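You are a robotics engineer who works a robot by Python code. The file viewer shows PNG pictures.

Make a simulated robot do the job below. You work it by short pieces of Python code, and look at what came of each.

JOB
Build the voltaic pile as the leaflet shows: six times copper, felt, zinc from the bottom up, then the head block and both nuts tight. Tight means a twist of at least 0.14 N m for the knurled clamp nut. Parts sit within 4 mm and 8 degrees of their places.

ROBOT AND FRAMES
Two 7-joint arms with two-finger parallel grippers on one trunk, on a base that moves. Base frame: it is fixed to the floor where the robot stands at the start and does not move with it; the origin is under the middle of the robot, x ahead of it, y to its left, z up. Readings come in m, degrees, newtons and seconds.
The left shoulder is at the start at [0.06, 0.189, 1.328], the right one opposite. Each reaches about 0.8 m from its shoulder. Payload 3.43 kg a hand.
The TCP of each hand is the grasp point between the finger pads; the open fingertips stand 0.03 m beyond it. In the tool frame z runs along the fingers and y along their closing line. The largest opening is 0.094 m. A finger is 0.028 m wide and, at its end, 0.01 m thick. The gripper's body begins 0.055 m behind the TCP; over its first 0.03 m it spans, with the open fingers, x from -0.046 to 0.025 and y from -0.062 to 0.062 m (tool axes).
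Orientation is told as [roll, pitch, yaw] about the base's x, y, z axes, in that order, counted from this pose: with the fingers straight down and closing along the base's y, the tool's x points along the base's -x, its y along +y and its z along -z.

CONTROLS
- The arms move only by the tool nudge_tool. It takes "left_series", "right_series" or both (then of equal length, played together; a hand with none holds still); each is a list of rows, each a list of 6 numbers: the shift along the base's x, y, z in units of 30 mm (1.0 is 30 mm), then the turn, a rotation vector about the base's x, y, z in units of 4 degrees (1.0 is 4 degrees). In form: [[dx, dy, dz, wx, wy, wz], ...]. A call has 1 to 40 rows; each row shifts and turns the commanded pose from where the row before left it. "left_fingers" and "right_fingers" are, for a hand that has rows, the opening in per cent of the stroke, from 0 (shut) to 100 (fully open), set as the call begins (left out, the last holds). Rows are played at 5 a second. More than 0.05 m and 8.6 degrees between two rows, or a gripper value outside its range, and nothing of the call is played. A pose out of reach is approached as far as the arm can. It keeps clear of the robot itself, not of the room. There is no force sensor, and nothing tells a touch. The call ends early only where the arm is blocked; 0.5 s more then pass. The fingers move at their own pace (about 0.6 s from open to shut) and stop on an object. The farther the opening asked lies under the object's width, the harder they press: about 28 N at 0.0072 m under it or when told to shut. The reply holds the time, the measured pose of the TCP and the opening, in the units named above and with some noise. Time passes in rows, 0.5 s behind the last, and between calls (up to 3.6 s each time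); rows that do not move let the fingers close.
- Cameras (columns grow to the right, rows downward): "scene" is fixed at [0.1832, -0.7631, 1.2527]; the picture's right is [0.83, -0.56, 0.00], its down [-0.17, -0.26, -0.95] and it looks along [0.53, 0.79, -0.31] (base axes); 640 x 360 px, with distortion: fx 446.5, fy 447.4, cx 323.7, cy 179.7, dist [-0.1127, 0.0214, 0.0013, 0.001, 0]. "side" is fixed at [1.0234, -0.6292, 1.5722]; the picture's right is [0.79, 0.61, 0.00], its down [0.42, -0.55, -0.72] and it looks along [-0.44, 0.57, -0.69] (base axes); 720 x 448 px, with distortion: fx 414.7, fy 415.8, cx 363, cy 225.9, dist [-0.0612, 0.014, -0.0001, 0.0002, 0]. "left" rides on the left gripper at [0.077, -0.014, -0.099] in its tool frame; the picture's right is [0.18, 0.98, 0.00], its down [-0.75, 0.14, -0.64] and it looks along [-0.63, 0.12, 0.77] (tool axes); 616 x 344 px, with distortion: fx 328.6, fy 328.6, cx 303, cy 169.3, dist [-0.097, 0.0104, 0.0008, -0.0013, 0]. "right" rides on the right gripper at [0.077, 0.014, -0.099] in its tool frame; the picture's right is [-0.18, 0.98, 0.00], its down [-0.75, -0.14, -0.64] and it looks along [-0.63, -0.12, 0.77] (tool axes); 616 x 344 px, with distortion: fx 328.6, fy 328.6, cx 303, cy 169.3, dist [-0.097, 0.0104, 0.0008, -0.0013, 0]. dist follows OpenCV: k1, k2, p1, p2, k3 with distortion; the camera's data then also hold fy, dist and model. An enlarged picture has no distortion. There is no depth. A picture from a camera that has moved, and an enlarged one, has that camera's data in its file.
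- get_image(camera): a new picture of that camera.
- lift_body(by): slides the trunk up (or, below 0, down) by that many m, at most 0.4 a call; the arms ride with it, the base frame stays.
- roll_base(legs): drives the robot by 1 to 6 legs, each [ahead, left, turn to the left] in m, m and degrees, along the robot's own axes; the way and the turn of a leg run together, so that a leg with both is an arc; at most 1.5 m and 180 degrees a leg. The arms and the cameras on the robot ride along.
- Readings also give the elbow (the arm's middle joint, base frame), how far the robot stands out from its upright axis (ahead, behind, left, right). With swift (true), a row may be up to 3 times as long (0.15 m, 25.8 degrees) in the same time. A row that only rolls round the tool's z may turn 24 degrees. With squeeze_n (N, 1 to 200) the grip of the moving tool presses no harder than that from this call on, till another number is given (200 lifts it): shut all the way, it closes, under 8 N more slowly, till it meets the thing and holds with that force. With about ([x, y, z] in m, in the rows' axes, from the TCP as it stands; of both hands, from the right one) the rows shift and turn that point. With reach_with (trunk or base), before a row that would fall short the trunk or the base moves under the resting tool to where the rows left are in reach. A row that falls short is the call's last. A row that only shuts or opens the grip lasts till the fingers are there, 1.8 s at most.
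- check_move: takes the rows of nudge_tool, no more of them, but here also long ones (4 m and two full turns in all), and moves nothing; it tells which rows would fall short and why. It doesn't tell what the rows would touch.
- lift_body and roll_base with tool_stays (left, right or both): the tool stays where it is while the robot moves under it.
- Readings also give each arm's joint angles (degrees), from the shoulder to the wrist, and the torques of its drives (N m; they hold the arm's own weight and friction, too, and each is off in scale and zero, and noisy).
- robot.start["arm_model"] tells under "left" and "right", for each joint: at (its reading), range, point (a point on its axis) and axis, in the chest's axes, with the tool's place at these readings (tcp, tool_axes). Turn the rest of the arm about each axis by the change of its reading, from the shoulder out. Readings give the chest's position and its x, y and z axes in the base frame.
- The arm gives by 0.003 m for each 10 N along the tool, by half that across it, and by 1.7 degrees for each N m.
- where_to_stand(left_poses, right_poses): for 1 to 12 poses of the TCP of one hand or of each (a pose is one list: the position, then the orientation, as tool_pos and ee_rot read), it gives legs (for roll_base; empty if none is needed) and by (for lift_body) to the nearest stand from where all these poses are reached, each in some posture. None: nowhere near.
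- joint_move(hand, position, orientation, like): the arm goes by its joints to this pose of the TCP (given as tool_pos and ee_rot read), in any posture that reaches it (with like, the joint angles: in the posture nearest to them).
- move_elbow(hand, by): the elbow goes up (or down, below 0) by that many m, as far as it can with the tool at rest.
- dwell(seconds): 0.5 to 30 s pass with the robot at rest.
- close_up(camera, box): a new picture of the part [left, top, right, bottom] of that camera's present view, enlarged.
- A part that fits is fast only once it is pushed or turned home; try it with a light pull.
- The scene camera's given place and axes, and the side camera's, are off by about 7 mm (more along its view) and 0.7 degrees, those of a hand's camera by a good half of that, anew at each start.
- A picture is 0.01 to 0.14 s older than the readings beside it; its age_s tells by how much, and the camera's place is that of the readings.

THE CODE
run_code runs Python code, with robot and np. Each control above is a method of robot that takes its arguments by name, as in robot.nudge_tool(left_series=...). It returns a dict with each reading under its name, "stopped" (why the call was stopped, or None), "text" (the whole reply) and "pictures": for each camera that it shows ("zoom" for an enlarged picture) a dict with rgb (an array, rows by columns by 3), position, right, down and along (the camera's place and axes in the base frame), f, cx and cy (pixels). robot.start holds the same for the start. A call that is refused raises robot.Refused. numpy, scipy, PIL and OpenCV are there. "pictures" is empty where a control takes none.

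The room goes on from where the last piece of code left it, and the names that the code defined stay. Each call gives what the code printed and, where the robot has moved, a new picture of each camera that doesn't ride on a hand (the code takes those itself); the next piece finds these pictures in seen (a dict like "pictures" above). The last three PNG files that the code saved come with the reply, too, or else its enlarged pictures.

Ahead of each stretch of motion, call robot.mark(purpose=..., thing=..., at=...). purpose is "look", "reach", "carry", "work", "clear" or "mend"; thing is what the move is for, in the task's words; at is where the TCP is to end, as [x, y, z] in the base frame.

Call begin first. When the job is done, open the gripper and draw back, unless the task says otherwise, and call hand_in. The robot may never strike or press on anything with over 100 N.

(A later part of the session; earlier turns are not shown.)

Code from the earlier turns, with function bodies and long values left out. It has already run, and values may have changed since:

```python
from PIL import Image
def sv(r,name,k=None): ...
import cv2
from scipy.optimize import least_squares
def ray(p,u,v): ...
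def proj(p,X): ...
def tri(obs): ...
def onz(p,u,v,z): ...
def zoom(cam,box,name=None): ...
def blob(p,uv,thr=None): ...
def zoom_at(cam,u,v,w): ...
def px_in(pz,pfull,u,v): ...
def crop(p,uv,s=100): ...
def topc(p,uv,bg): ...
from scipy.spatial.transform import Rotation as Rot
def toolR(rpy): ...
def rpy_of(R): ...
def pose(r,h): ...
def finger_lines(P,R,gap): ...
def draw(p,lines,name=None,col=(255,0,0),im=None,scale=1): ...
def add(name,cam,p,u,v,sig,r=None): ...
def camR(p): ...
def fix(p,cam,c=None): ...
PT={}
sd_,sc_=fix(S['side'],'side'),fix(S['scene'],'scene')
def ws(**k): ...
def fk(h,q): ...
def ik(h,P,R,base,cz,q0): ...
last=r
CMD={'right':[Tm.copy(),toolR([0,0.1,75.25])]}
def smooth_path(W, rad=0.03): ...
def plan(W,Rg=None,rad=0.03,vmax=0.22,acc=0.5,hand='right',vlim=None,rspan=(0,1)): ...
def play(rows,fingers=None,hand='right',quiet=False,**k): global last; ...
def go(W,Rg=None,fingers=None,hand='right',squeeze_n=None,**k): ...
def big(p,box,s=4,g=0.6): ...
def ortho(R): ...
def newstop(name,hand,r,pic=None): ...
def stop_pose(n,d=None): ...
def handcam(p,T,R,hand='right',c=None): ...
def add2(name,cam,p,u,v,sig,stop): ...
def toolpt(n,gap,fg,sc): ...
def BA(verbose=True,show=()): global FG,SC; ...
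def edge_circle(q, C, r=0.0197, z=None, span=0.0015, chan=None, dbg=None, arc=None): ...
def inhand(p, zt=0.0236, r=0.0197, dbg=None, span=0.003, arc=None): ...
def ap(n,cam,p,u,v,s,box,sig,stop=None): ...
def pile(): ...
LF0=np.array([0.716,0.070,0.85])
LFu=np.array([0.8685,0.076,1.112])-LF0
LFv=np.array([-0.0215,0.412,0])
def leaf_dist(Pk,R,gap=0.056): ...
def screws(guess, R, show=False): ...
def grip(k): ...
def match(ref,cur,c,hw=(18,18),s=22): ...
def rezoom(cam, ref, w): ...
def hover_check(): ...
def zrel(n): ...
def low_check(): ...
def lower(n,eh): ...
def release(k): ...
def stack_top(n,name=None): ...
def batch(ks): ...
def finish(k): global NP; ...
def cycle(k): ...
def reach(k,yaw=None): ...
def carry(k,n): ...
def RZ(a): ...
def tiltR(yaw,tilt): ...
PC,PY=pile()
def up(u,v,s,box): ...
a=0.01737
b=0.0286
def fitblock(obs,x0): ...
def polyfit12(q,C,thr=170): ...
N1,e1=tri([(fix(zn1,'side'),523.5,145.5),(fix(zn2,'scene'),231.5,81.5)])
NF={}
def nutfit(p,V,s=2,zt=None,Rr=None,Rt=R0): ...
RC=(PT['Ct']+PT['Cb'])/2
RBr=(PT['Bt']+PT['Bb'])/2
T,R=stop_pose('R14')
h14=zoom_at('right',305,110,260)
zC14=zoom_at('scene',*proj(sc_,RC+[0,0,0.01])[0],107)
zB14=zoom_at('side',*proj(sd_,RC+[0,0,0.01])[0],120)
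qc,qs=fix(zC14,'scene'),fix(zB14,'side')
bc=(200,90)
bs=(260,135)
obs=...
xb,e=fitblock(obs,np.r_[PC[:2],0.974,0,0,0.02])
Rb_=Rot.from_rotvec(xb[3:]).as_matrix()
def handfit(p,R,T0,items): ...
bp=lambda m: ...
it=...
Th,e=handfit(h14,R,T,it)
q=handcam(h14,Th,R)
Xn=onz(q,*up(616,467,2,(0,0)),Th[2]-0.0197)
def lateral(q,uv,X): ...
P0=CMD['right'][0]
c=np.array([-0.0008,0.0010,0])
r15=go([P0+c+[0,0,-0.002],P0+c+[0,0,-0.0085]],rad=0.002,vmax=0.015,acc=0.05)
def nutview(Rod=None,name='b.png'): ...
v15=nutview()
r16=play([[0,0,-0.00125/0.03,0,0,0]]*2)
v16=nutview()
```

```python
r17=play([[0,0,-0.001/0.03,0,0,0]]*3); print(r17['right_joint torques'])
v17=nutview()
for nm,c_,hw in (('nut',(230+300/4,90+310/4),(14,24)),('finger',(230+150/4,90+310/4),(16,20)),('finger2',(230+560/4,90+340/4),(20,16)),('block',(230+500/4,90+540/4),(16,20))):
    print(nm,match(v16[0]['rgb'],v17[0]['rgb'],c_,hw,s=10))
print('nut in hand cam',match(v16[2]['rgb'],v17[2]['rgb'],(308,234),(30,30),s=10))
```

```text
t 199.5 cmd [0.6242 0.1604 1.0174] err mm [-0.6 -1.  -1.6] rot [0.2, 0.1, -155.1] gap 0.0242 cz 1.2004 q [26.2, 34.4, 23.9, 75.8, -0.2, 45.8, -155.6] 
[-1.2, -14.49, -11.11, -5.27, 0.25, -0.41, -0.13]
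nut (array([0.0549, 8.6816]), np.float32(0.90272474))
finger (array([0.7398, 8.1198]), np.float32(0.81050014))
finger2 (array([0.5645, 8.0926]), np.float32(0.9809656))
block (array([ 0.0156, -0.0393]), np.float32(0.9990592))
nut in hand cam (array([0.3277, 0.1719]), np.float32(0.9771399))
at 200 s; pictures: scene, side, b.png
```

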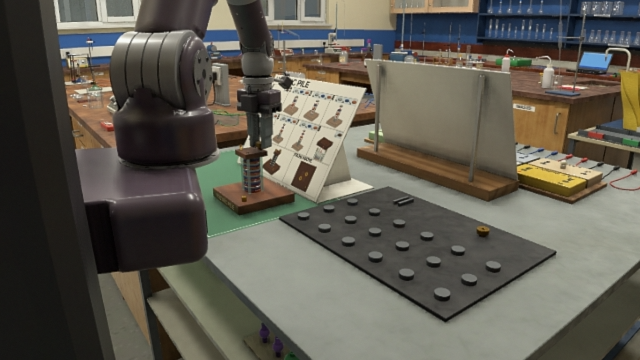

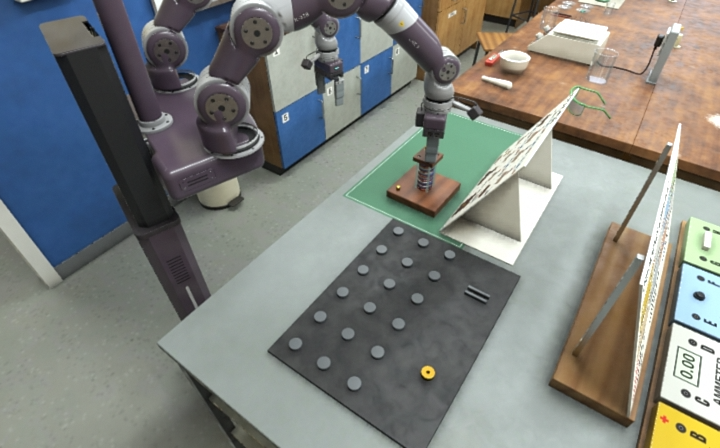

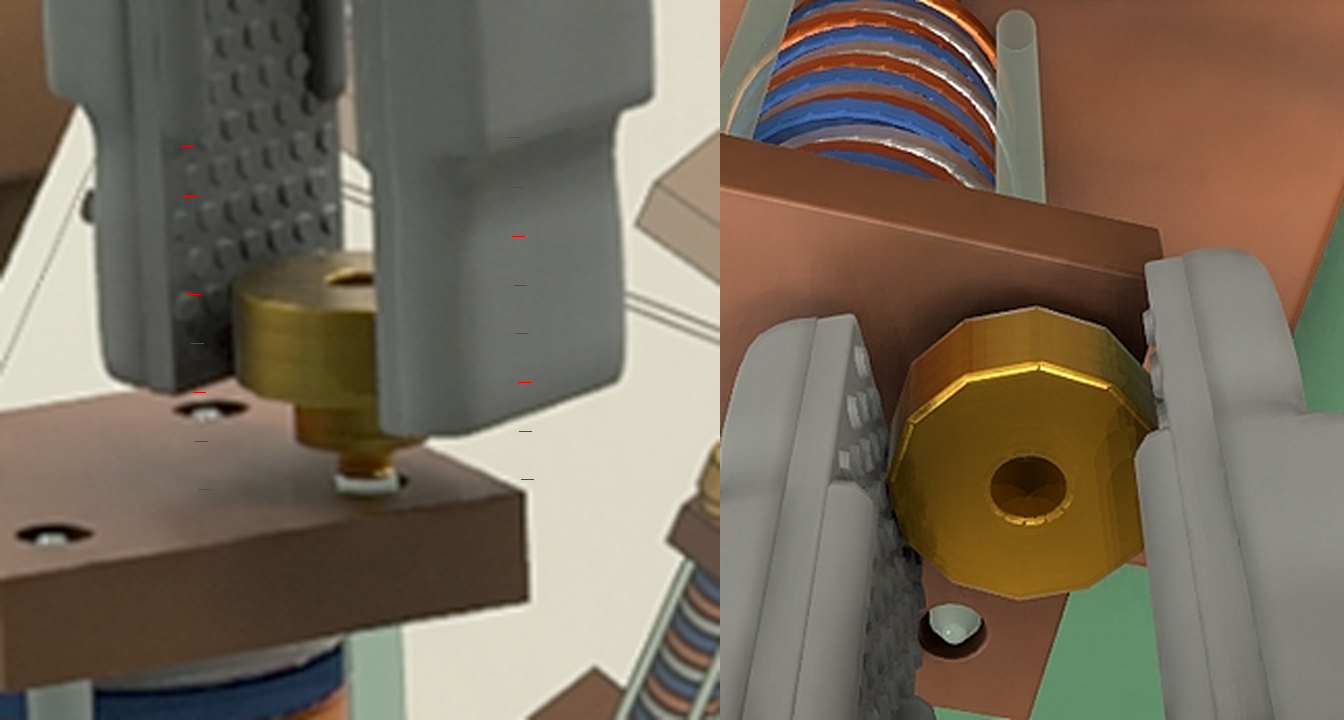

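```python
def rollrows(deg,vmax=22):
    n=max(2,int(np.ceil(abs(deg)/vmax))+1); w=np.ones(n); w[0]=w[-1]=0.5; w=w/w.sum()*deg
    return [[0,0,0,0,0,x/4] for x in w]
r18=play(rollrows(-115)); print(r18['right_joint torques'])
v18=nutview()
```

```text
t 201.3 cmd [0.6242 0.1604 1.0174] err mm [-0.8 -1.4 -1.9] rot [0.1, 0.4, 89.8] gap 0.0241 cz 1.2004 q [26.2, 34.6, 23.8, 75.5, -0.2, 46.3, -40.7] 
[-1.03, -15.39, -12.09, -6.27, 0.51, -0.74, -0.2]
at 201 s; pictures: scene, side, b.png
```

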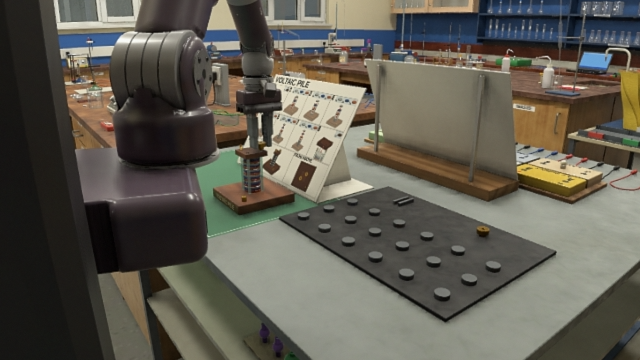

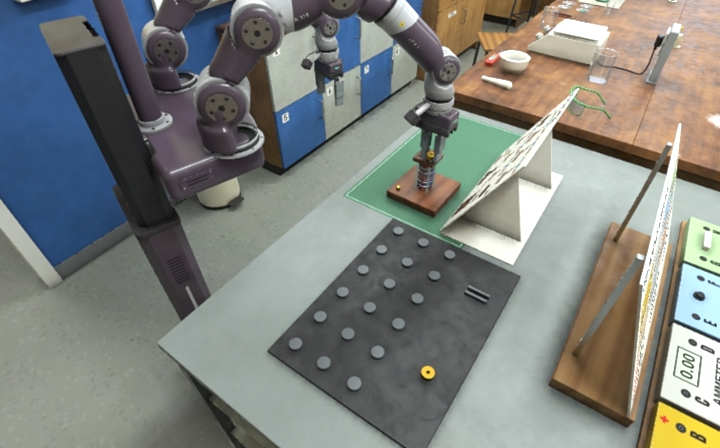

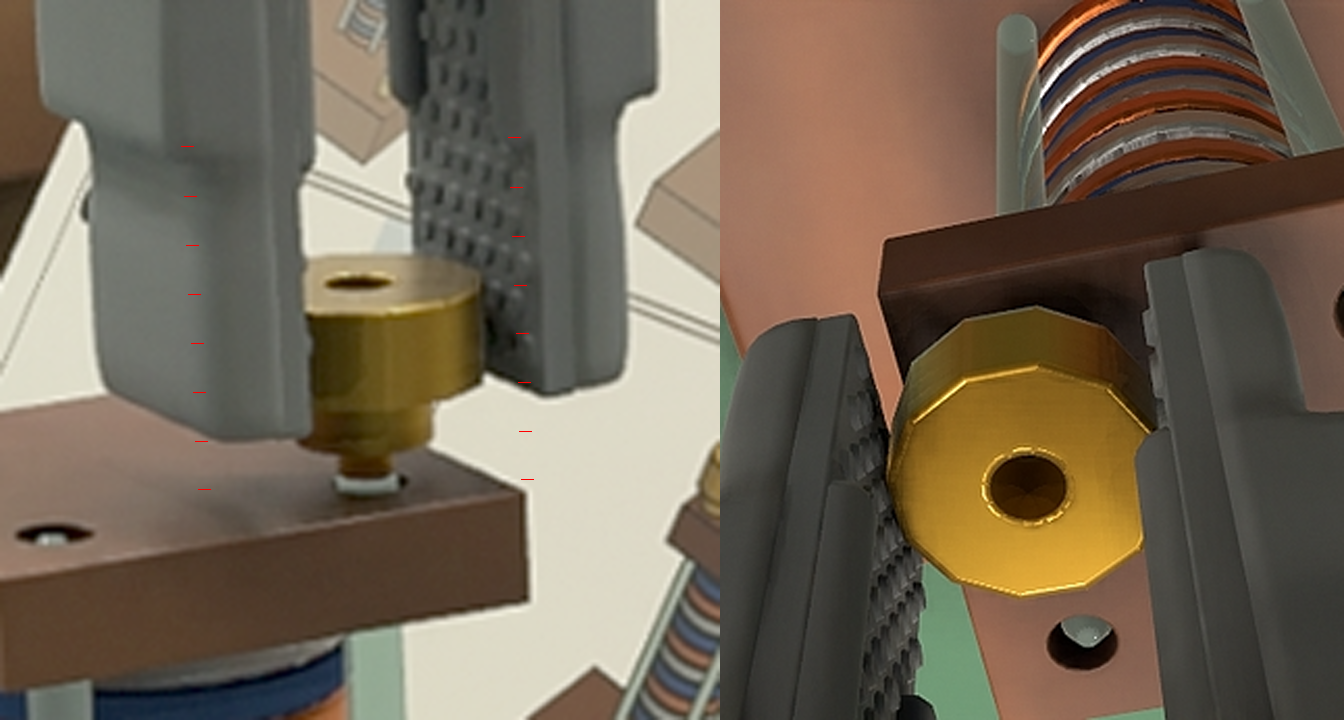

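```python
def turnrows(deg,shift=(0,0,0),vmax=23):
    s=np.sign(deg); rest=abs(deg)-16; n=int(np.ceil(rest/vmax)); h=np.array(shift)/0.06
    return [[*h,0,0,s*2]]+[[0,0,0,0,0,s*rest/n/4]]*n+[[*h,0,0,s*2]]
r19=play(turnrows(-205,(-0.0001,-0.00045,-0.0009))); print(r19['right_joint torques'])
v19=nutview()
```

```text
t 203.8 cmd [0.6241 0.16   1.0165] err mm [-0.2  0.5 -0.5] rot [-0.3, -0.1, -115.1] gap 0.0241 cz 1.2005 q [26.4, 34.4, 24.1, 75.6, 0.3, 45.9, 163.7] 
[0.59, -14.68, -11.06, -4.82, -0.09, -0.54, -0.19]
at 204 s; pictures: scene, side, b.png
```

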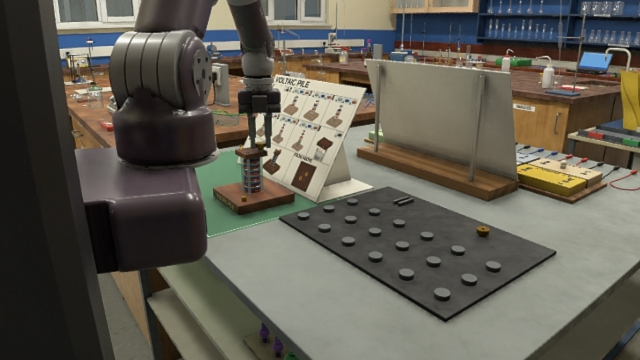

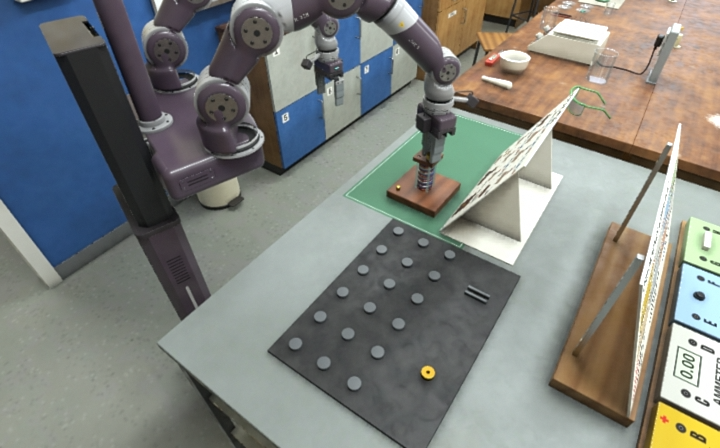

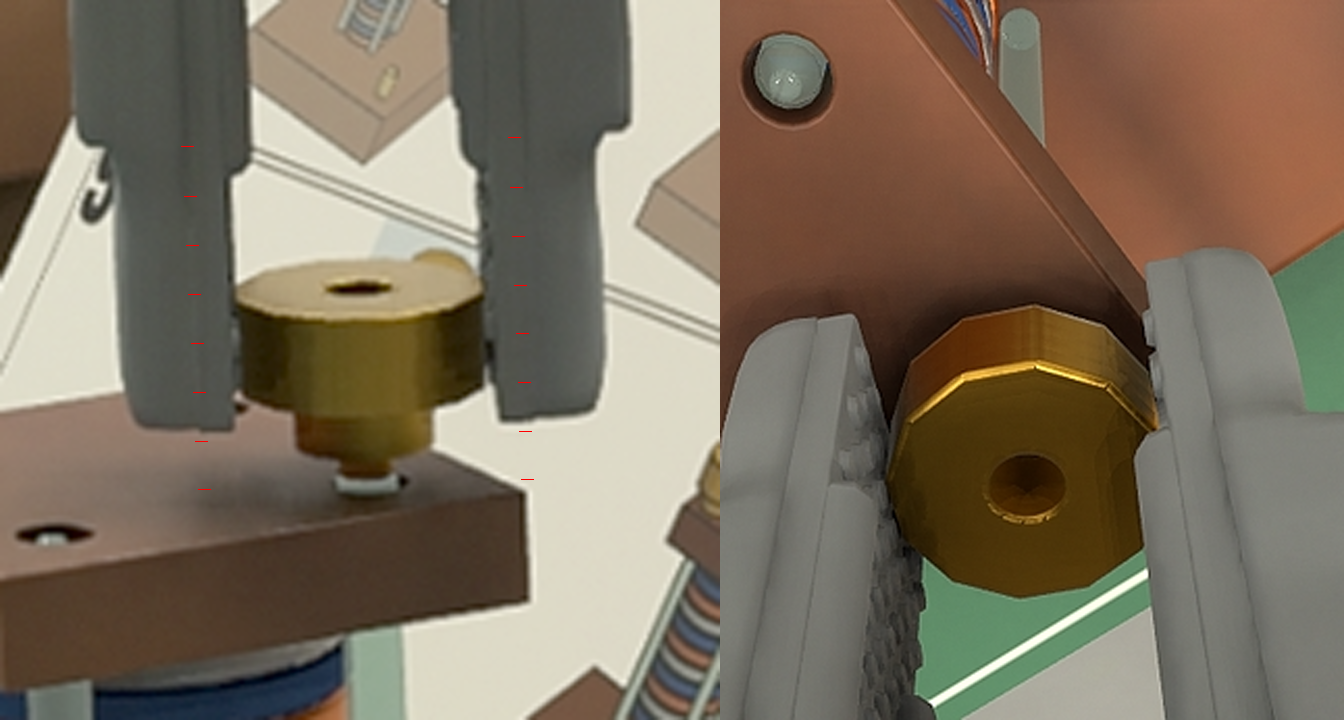

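```python
def nut_z(v,ref,z0,Rod):
    q=fix(ref[0],'scene'); c_=proj(q,np.array([Rod[0],Rod[1],z0+0.013]))[0]; d,sc=match(ref[0]['rgb'],v[0]['rgb'],c_,(24,14),s=14)
    c2=proj(q,PC+[0,-0.029,0.04])[0]; d2,sc2=match(ref[0]['rgb'],v[0]['rgb'],proj(q,np.array([PC[0],PC[1]-0.029,0.965]))[0],(30,12),s=6)
    return z0-d[1]/2.437e3,sc,d2
def back(deg=330): return play([[0]*6]+turnrows(deg),fingers=33,quiet=True)
def stroke(deg=330,f=22,dz=None): 
    r=play([[0]*6]+turnrows(-deg,(0,0,-deg/360e3 if dz is None else dz)),fingers=f,quiet=True); return r
robot.mark(purpose='work',thing='first clamp nut',at=[RC[0],RC[1],1.011])
for i in range(3):
    r=back(); print('free',r['right_joint torques'],r['right_joint angles'][6],r['right_finger_gap'])
    r=stroke(); v=nutview(); print('turn',r['right_joint torques'],r['right_joint angles'][6],r['right_finger_gap'],nut_z(v,v19,0.9791,RC))
    if abs(r['right_joint torques'][6]+0.18)>0.09: break
```

```text
free [-0.05, -14.45, -10.28, -4.21, 0.2, -0.12, -0.15] -166.6 0.0314
turn [0.58, -14.13, -11.09, -5.19, 0.0, -0.41, -0.22] 163.5 0.0233 (np.float64(0.9781818393024989), np.float32(0.9867805), array([0.1392, 0.0642]))
free [-0.03, -14.52, -10.03, -4.19, 0.19, -0.09, -0.14] -166.3 0.0314
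turn [0.42, -13.71, -9.91, -3.59, -0.03, 0.43, -0.21] 163.7 0.0229 (np.float64(0.9772953042009398), np.float32(0.97290176), array([0.1741, 0.0765]))
free [-0.19, -14.3, -10.16, -4.33, 0.11, -0.1, -0.18] -166.0 0.0311
turn [0.13, -14.19, -11.02, -4.95, -0.1, -0.33, -0.18] 163.6 0.0238 (np.float64(0.9763657842082374), np.float32(0.9802132), array([0.1935, 0.0898]))
at 229 s; pictures: scene, side, b.png
```

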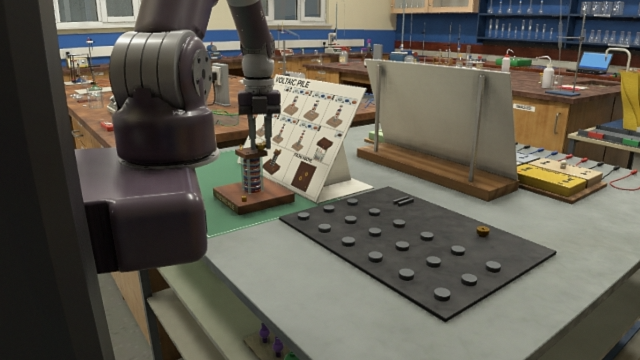

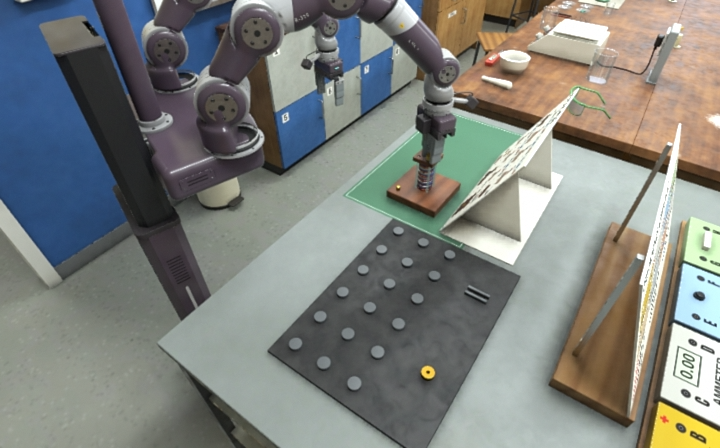

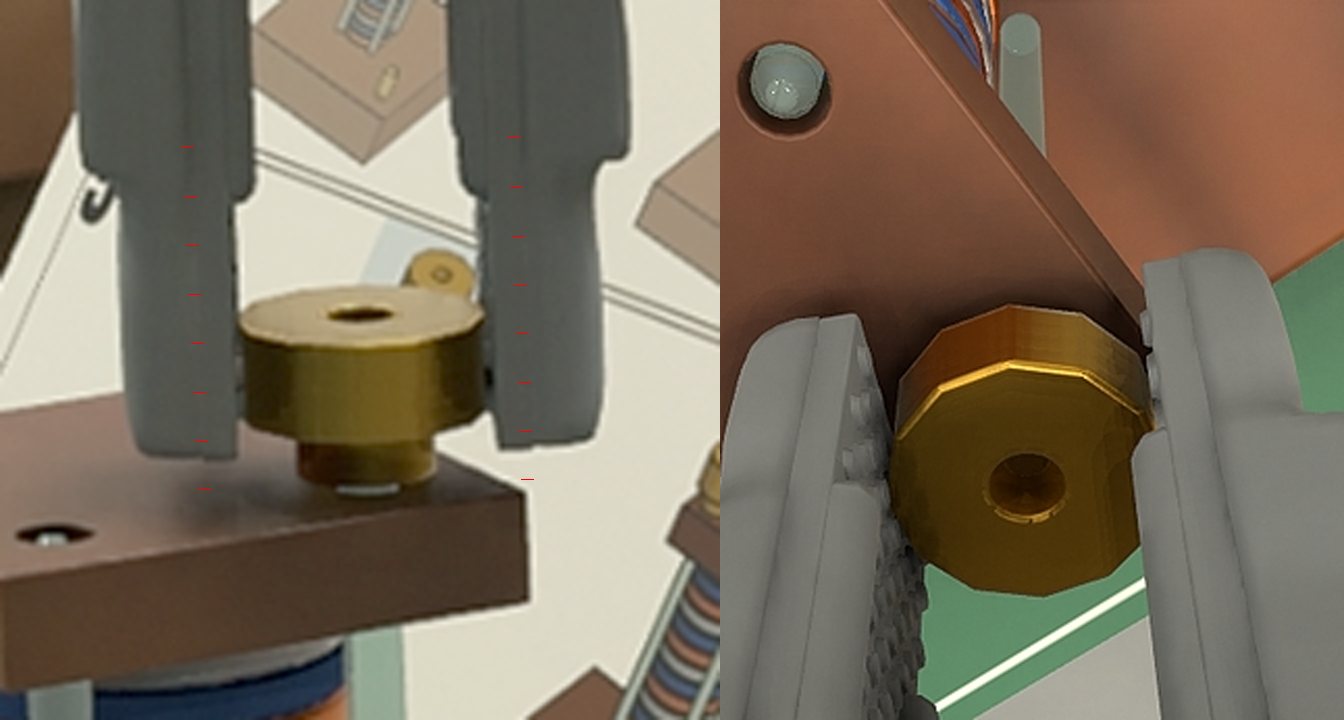

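```python
r=back(); print('free',r['right_joint torques'],r['right_joint angles'][6],r['right_finger_gap'])
r=stroke(); v=nutview(); print('turn',r['right_joint torques'],r['right_joint angles'][6],r['right_finger_gap'],nut_z(v,v19,0.9791,RC)); v20=v
```

```text
free [-0.3, -14.45, -10.36, -4.23, 0.16, -0.05, -0.14] -165.9 0.031
turn [0.45, -14.45, -9.78, -3.5, 0.05, 0.18, -0.24] 164.1 0.0238 (np.float64(0.975936270398667), np.float32(0.9822016), array([0.4019, 0.1843]))
at 237 s; pictures: scene, side, b.png
```

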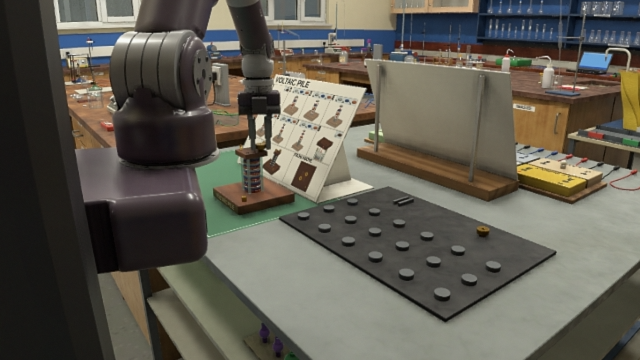

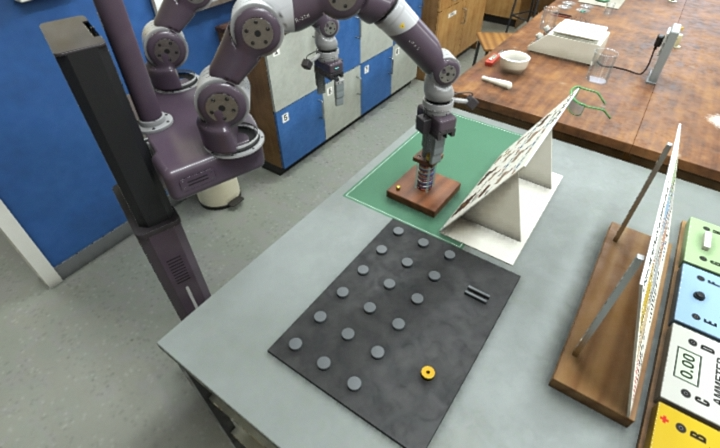

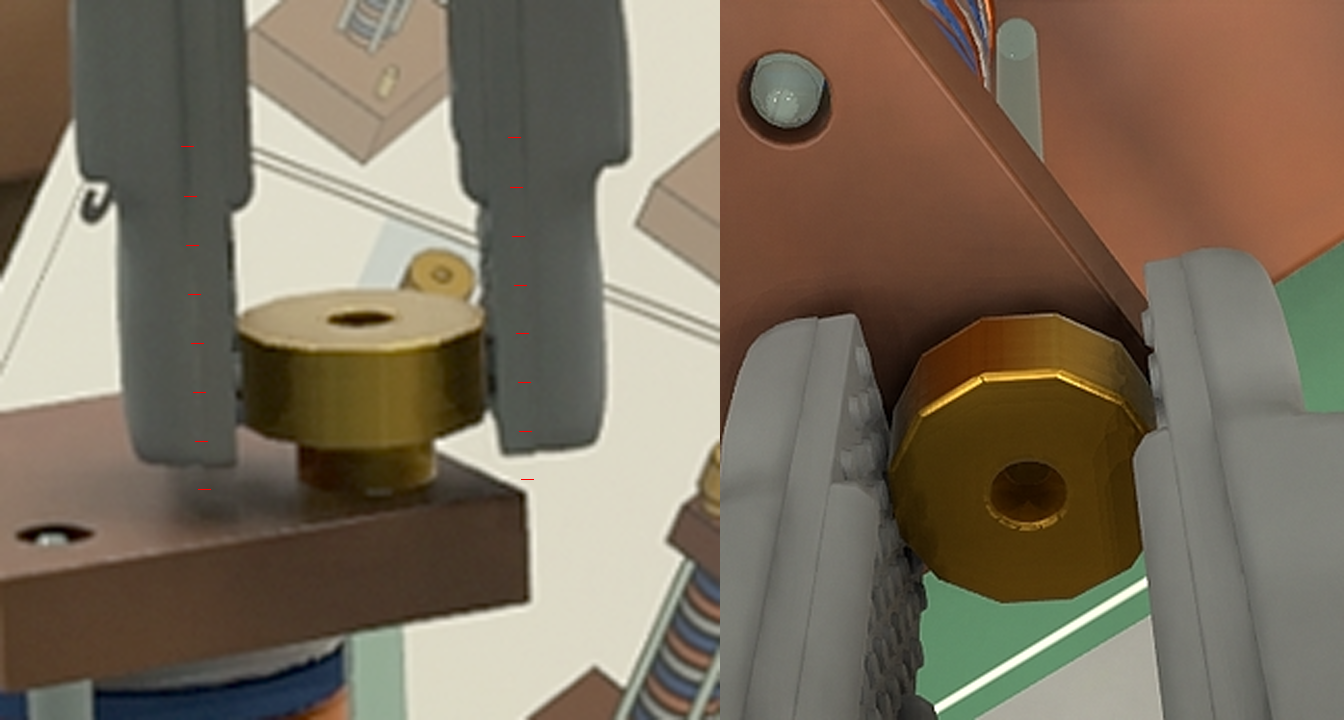

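```python
CMD_C=CMD['right'][0].copy(); print(CMD_C-RC)
robot.mark(purpose='clear',thing='first clamp nut',at=[RC[0],RC[1],1.011])
play([[0]*6],fingers=43)
v21=nutview(name='c.png')
OFFD=np.array([0.0003,-0.0010,-0.0018]); P0=CMD['right'][0]
RN=tiltR(NF['N1']-30,7); N1c=np.array([0.8960,-0.2790,0.8729])
G=N1c-RN@[0,0,0.0197]-OFFD; u=np.array([-0.99,0.14,0])
W=[P0+[0,0,0.04],G+0.05*u+[0,0.03,0.075],G+0.004*u+[0,0,0.03],G]
rows,Pk,_=plan(W,RN,rad=[0.02,0.05,0.02],vmax=0.22,vlim=lambda q: 0.05+2*np.linalg.norm(q-G),rspan=(0.06,0.94))
print(len(rows),[leaf_dist(Pk,tiltR(y,3),0.04) for y in(-115,-80,-45)]); print(Pk[:10]); print(robot.check_move(right_series=rows.tolist())['text'])
# clearance of the hand camera from the leaflet
Rs=CMD['right'][1]; cam=[]
for P,w in zip(Pk[1:],rows):
    Rs=Rot.from_rotvec(np.radians(w[3:]*4)).as_matrix()@Rs; X=P+Rs@[0.085,0.014,-0.105]-LF0
    cam.append(np.linalg.norm(X-np.clip(X@LFu/(LFu@LFu),0,1)*LFu-np.clip(X@LFv/(LFv@LFv),0,1)*LFv))
print(np.round(cam,3))
```

```text
[0.0001 0.0011 0.025 ]
t 237.4 cmd [0.6241 0.16   1.0129] err mm [ 1.5 -0.7 -2.7] rot [0.1, -0.2, -115.0] gap 0.0401 cz 1.2002 q [26.2, 34.8, 24.4, 75.3, -0.1, 45.6, 164.1] 
22 [np.float64(0.07368996230457851), np.float64(0.06593018199246356), np.float64(0.0660293432427648)]
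[[ 0.6241  0.16    1.0129]
 [ 0.6241  0.16    1.0192]
 [ 0.6243  0.1597  1.0369]
 [ 0.6347  0.1408  1.0489]
 [ 0.6504  0.1121  1.0429]
 [ 0.6661  0.0834  1.0369]
 [ 0.6819  0.0548  1.0309]
 [ 0.6976  0.0261  1.0249]
 [ 0.7133 -0.0026  1.0189]
 [ 0.729  -0.0312  1.0129]]
every row is in reach
[0.168 0.177 0.177 0.165 0.155 0.146 0.139 0.133 0.128 0.129 0.138 0.154 0.175 0.201 0.23  0.259 0.283 0.299 0.311 0.316 0.317 0.317]
at 237 s; pictures: scene, side, c.png
```

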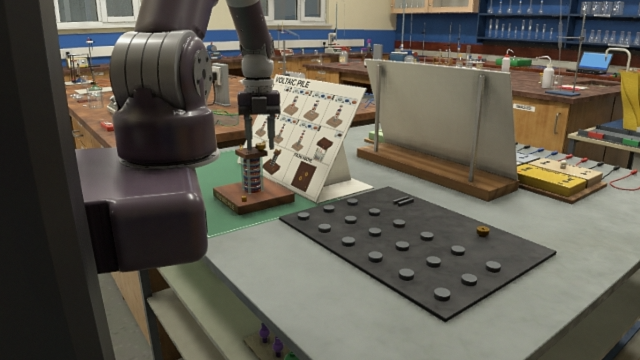

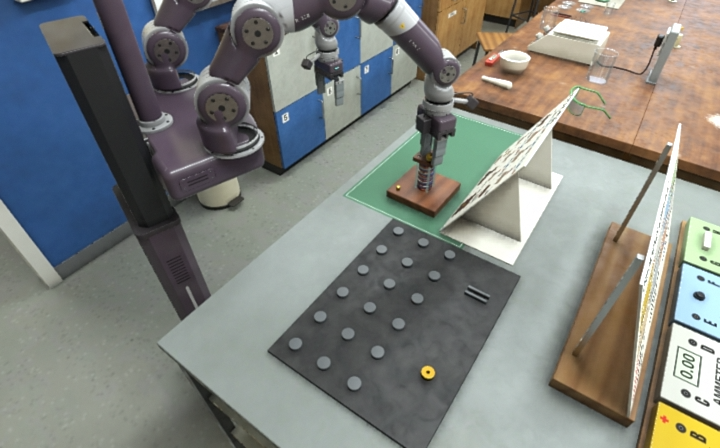

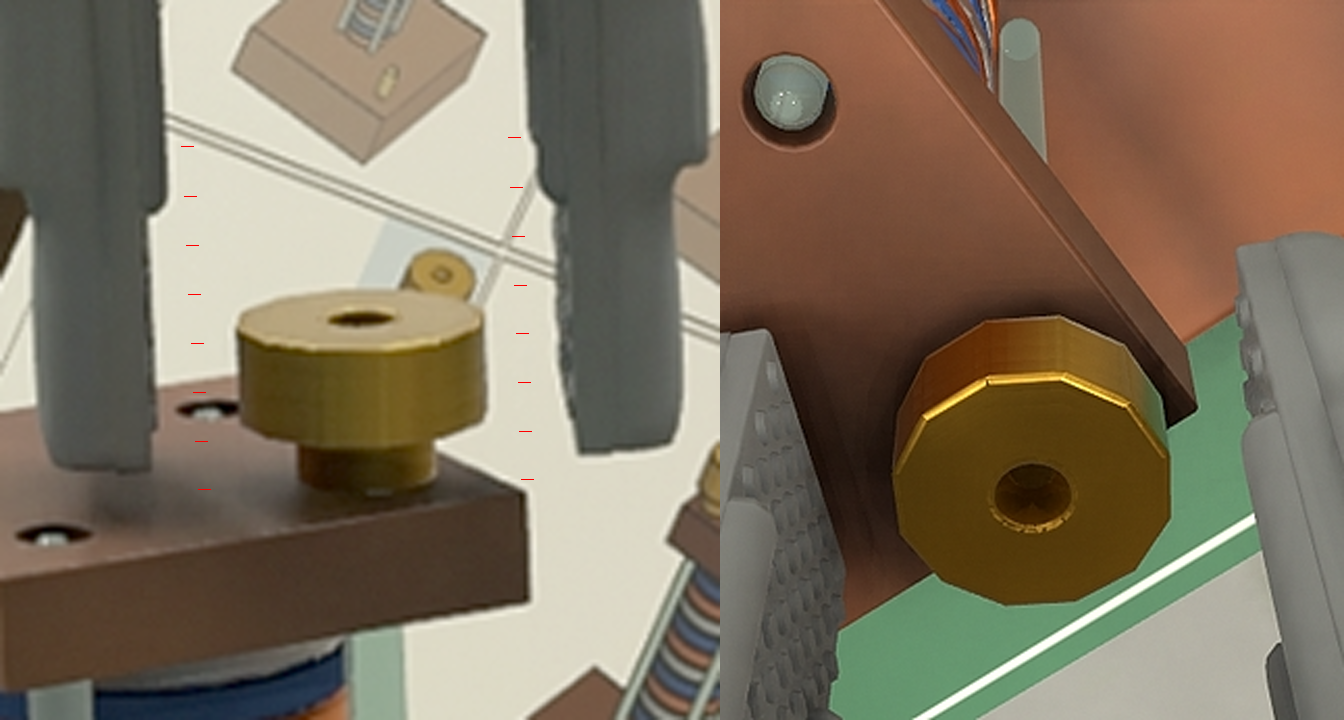

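```python
robot.mark(purpose='reach',thing='second clamp nut',at=(G+OFFD).tolist())
r22=play(rows)
p22=robot.get_image(camera='right')['pictures']['right']; newstop('R22','right',r22,p22); T,R=stop_pose('R22'); print(T,rpy_of(R))
h22=zoom_at('right',305,125,200); zC22=zoom_at('scene',*proj(sc_,N1+[0,0,0.012])[0],107)
Image.fromarray(cv2.resize(h22['rgb'],None,fx=2,fy=2,interpolation=cv2.INTER_CUBIC)).save('a.png')
draw(fix(zC22,'scene'),finger_lines(T,R,last['right_finger_gap']),'b.png',scale=1.5);
```

```text
t 242.2 cmd [ 0.8934 -0.2775  0.8943] err mm [-1.5 -1.5 -3. ] rot [0.0, -6.9, -12.0] gap 0.0401 cz 1.1922 q [84.0, 71.9, 11.6, 42.2, -0.5, 47.4, 3.6] 
[ 0.8929 -0.2789  0.8914] [ -0.0349  -6.8733 -11.9767]
at 242 s; pictures: scene, side, a.png, b.png
```

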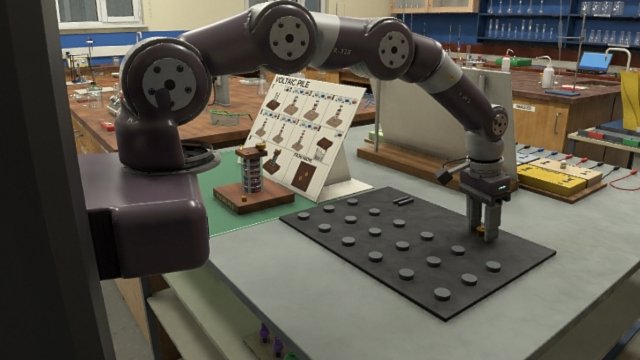

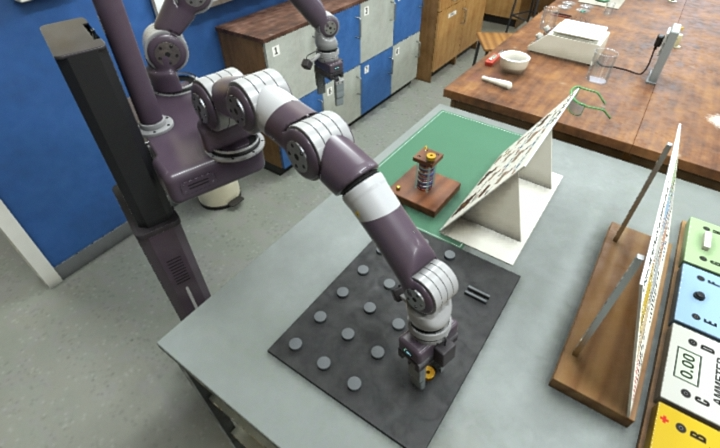

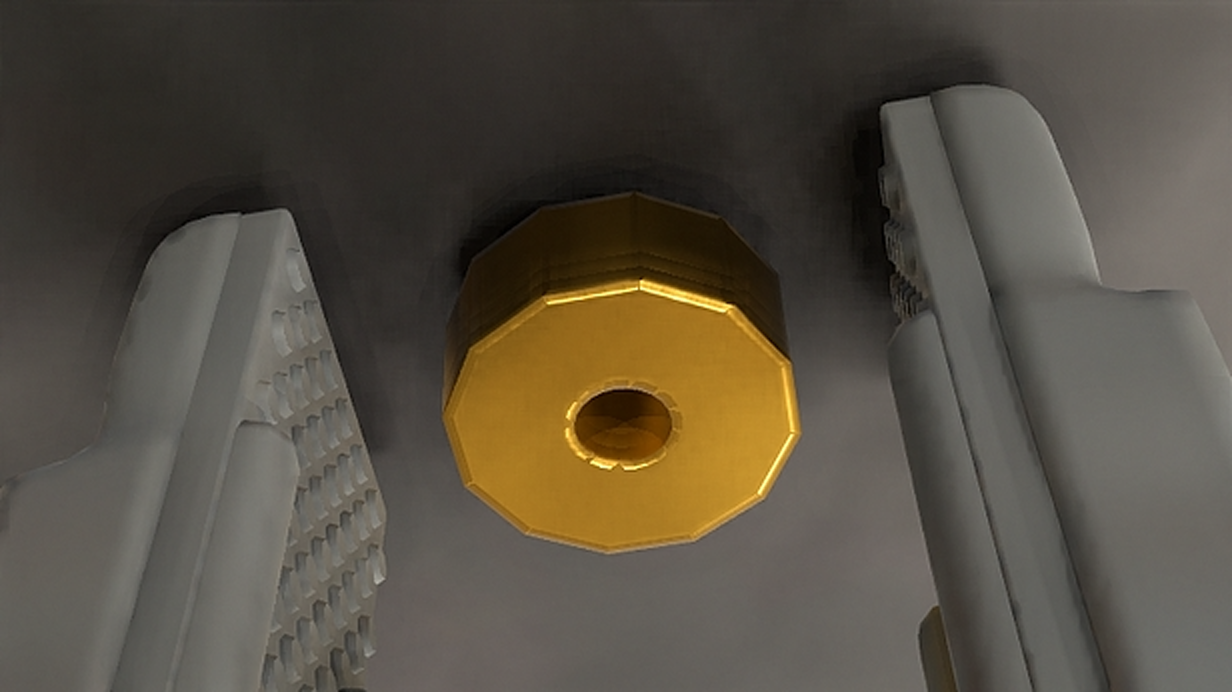

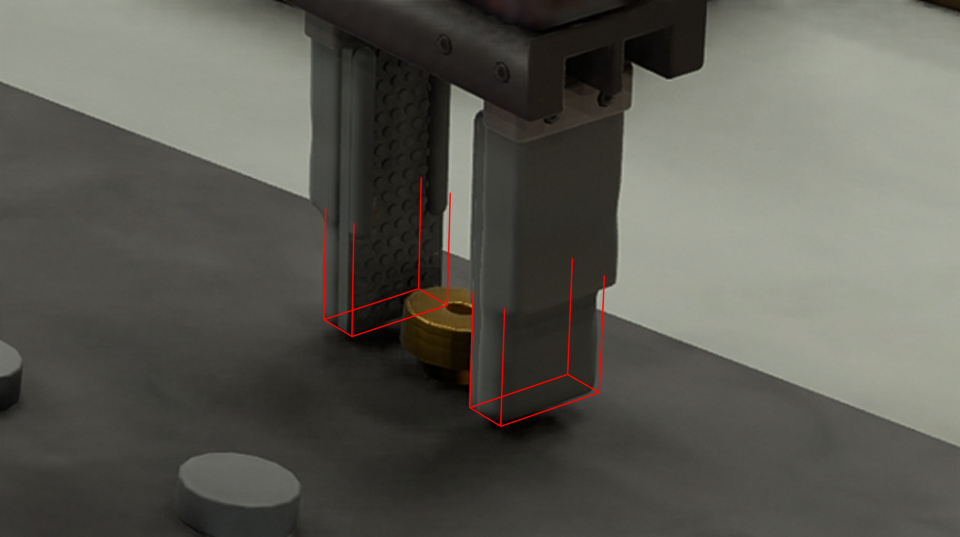

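```python
V=[(640,279),(732,305),(790,360),(801,434),(766,499),(697,541),(610,554),(527,535),(466,487),(443,415),(470,348),(546,294)]
res=nutfit(h22,V,Rr=0.01242,Rt=tiltR(0,6.9)); print(res); NT=res[0].copy(); NT[1]=0
r23=play([[0]*6],fingers=22); assert 0.0225<r23['right_finger_gap']<0.0255
h23=zoom_at('right',305,125,200); print('shift on closing px',match(h22['rgb'],h23['rgb'],(312,212),(35,30),s=12))
RN2=tiltR(110,7); OFFP=np.array([-0.0002,-0.0009,-0.0022]); NH=0.0163
H=RBr+[0,0,0.005+NH]-RN2@NT-OFFP; P0=CMD['right'][0]
W=[P0+0.006*u+[0,0,0.03],P0+0.1*u+[0,0.06,0.085],H+[0.006,-0.018,0.035],H]
# turn about the vertical only, so that the nut stays level
rows,Pk,_=plan(W,RN2,rad=[0.02,0.08,0.03],vmax=0.22,vlim=lambda q: 0.035+2.5*np.linalg.norm(q-H),rspan=(0.05,0.92))
print(len(rows),rows[:,3:].sum(0)*4,Pk[-8:],leaf_dist(Pk,RN2,0.024),leaf_dist(Pk,tiltR(60,7),0.024)); print(robot.check_move(right_series=rows.tolist())['text'])
robot.mark(purpose='carry',thing='second clamp nut',at=(H+OFFP-[0,0,0.013]).tolist())
r24=play(rows)
p24=robot.get_image(camera='right')['pictures']['right']; newstop('R24','right',r24,p24); T,R=stop_pose('R24'); print(T,rpy_of(R),r24['right_joint torques'])
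h24=zoom_at('right',305,110,260); zC24=zoom_at('scene',*proj(sc_,RBr+[0,0,0.0])[0],107); zB24=zoom_at('side',*proj(sd_,RBr+[0,0,0.0])[0],120)
Image.fromarray(cv2.resize(h24['rgb'],None,fx=2,fy=2,interpolation=cv2.INTER_CUBIC)).save('a.png')
Image.fromarray(np.hstack([big(zC24,[260,80,440,260],4,0.7),big(zB24,[290,135,470,315],4,0.7)])).save('b.png')
```

```text
(array([-0.0007,  0.0004,  0.0179]), np.float64(15.070985796931069), 0.01242, np.float64(1.4869859698577272))
t 243.0 cmd [ 0.8934 -0.2775  0.8943] err mm [-1.3 -1.6 -2.8] rot [0.0, -6.8, -11.9] gap 0.0236 cz 1.1922 q [83.9, 71.9, 11.5, 42.1, -0.6, 47.6, 3.8] 
shift on closing px (array([-1.8622, -2.2555]), np.float32(0.966567))
27 [ -0.       0.     121.9049] [[0.6272 0.1136 1.0507]
 [0.6146 0.1377 1.0561]
 [0.6043 0.1574 1.0593]
 [0.5971 0.1723 1.0547]
 [0.5933 0.1813 1.0463]
 [0.5915 0.1863 1.0385]
 [0.5905 0.1894 1.0325]
 [0.5899 0.1911 1.0291]] 0.09366801731437362 0.09644327921511006
every row is in reach
t 248.9 cmd [0.5899 0.1911 1.0291] err mm [-0.4 -1.4 -2.9] rot [0.1, -6.8, 109.8] gap 0.0232 cz 1.1932 q [23.2, 29.8, 25.9, 77.6, 8.5, 43.2, -63.6] 
[0.59   0.1896 1.0262] [  0.0913  -6.8134 109.8174] [0.06, -14.29, -10.52, -4.37, 0.25, -0.04, -0.2]
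at 249 s; pictures: scene, side, a.png, b.png
```

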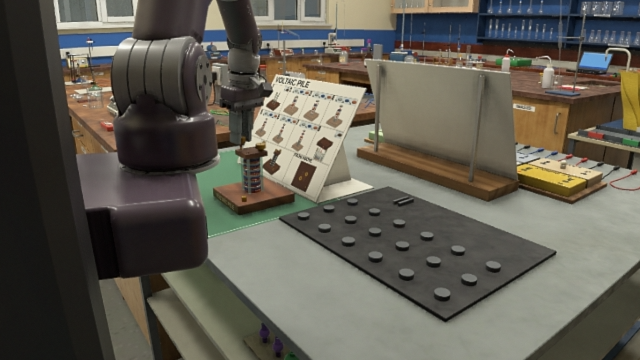

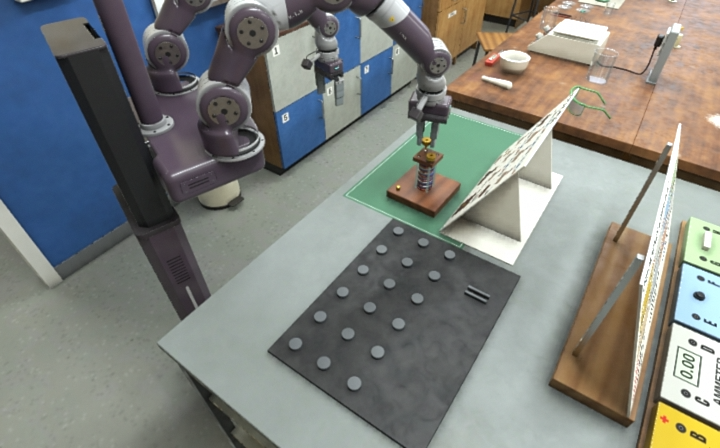

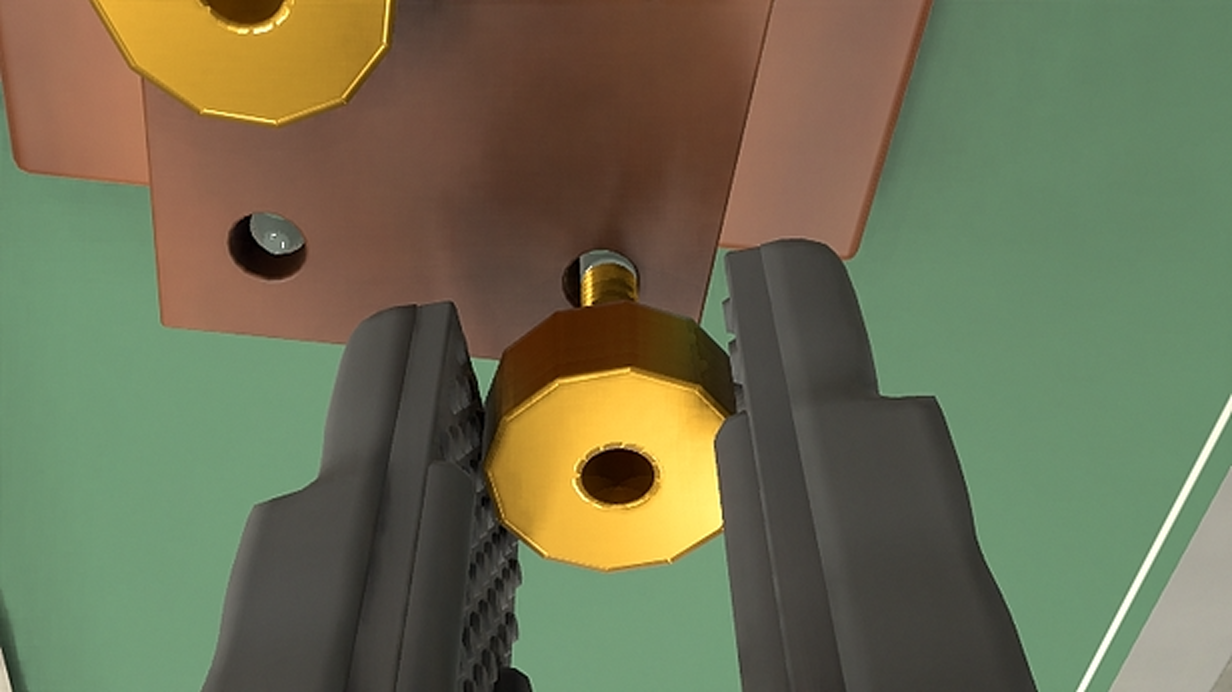

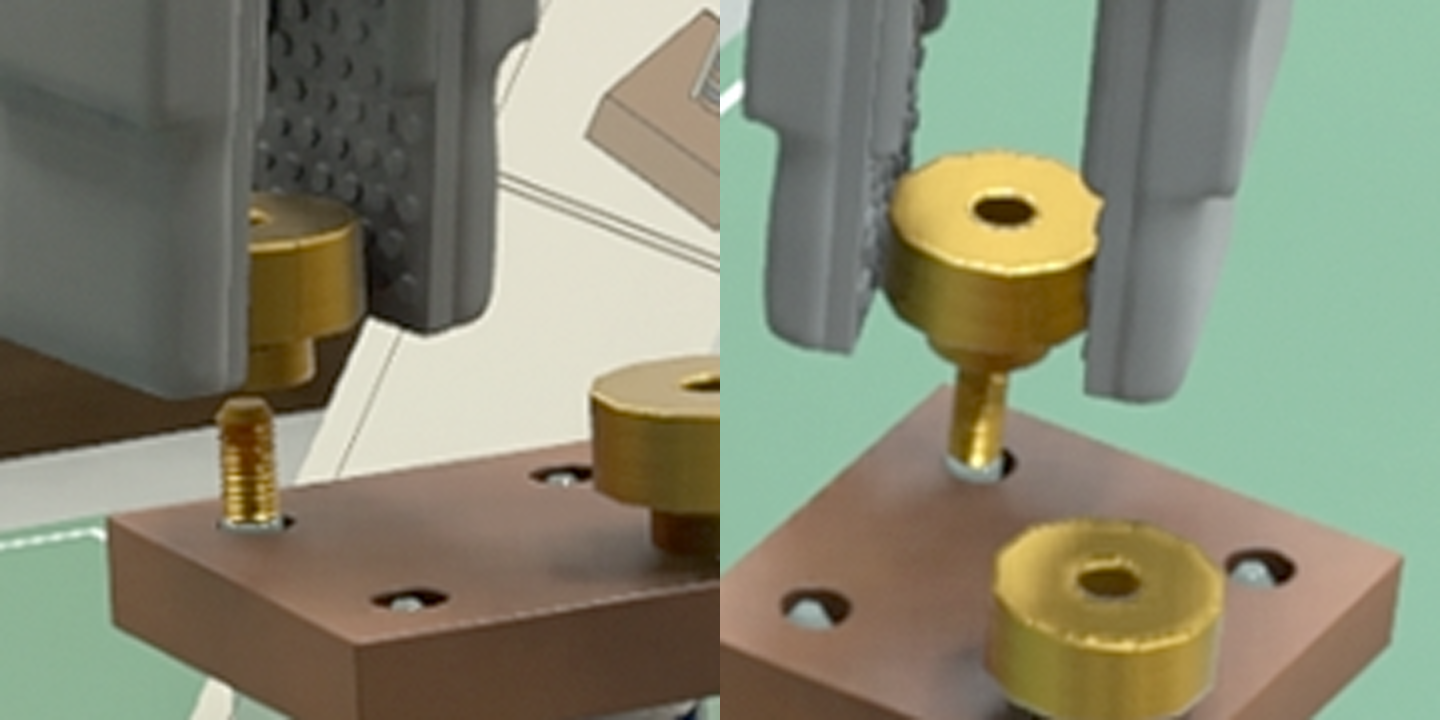

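```python
qc,qs=fix(zC24,'scene'),fix(zB24,'side'); bc=(260,80); bs=(290,135)
Xn,e=tri([(qc,*up(241,217,4,bc)),(qs,*up(284,210,4,bs))]); Xr,e2=tri([(qc,*up(249,522,4,bc)),(qs,*up(255,460,4,bs))]); print('nut top',Xn,e,'rod ring',Xr,e2,'model',RBr)
print('nut',onz(qs,*up(284,210,4,bs),Xn[2]))
it=[(PT['Dt'],up(277,241,2,(0,0))),(PT['c1'],up(852,259,2,(0,0))),(PT['c4'],up(17,168,2,(0,0))),(bp((b,b,0)),up(162,324,2,(0,0))),(bp((a,a,0)),up(267,245,2,(0,0)))]
Th,e=handfit(h24,R,T,it); print('hand',Th,e,'vs cmd',(Th-CMD['right'][0])*1000)
q=handcam(h24,Th,R); Xh=onz(q,*up(617,476,2,(0,0)),Xn[2]); print('nut by hand cam',Xh,'in tool',R.T@(Xh-Th),'ring by hand cam',onz(q,*up(609,283,2,(0,0)),Xr[2]))
```

```text
nut top [0.5891 0.1921 1.0072] [0.00012055942389868267, 0.00012055942389839053] rod ring [0.5885 0.193  0.9753] [0.00010728790028200956, 0.00010728790028209542] model [0.5887 0.1929 0.9879]
nut [0.5889 0.1923 1.0072]
hand [0.5898 0.1898 1.0255] 1.3923964167396434 vs cmd [-0.0815 -1.3435 -3.5533]
nut by hand cam [0.5888 0.1923 1.0072] in tool [-0.0005  0.      0.0186] ring by hand cam [0.5884 0.1929 0.9753]
at 249 s; pictures: none, as the robot has not moved
```

```python
P0=CMD['right'][0]; c=np.array([-0.0003,0.0007,0])
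r25=go([P0+c+[0,0,-0.0015],P0+c+[0,0,-0.0112]],rad=0.0015,vmax=0.012,acc=0.05); print(r25['right_joint torques'])
v25=nutview(RBr); Image.fromarray(big(v25[1],[290,135,470,315],4,0.7)).save('c.png')
print('scene shift mm',match(zC24['rgb'],v25[0]['rgb'],up(320,280,4,bc),(12,20),s=35)[0]/2.39,'hand cam px',match(h24['rgb'],v25[2]['rgb'],(308,238),(30,30),s=10))
```

```text
t 250.3 cmd [0.5896 0.1918 1.0179] err mm [ 0.1 -0.7 -1.2] rot [0.2, -6.8, 109.8] gap 0.0229 cz 1.1932 q [23.0, 30.9, 26.4, 77.2, 8.7, 42.1, -63.7] 
[0.74, -12.89, -10.55, -4.74, 0.06, -0.19, -0.21]
scene shift mm [-3.5096 11.3409] hand cam px (array([-1.1961, -5.9801]), np.float32(0.9833954))
at 250 s; pictures: scene, side, b.png, c.png
```

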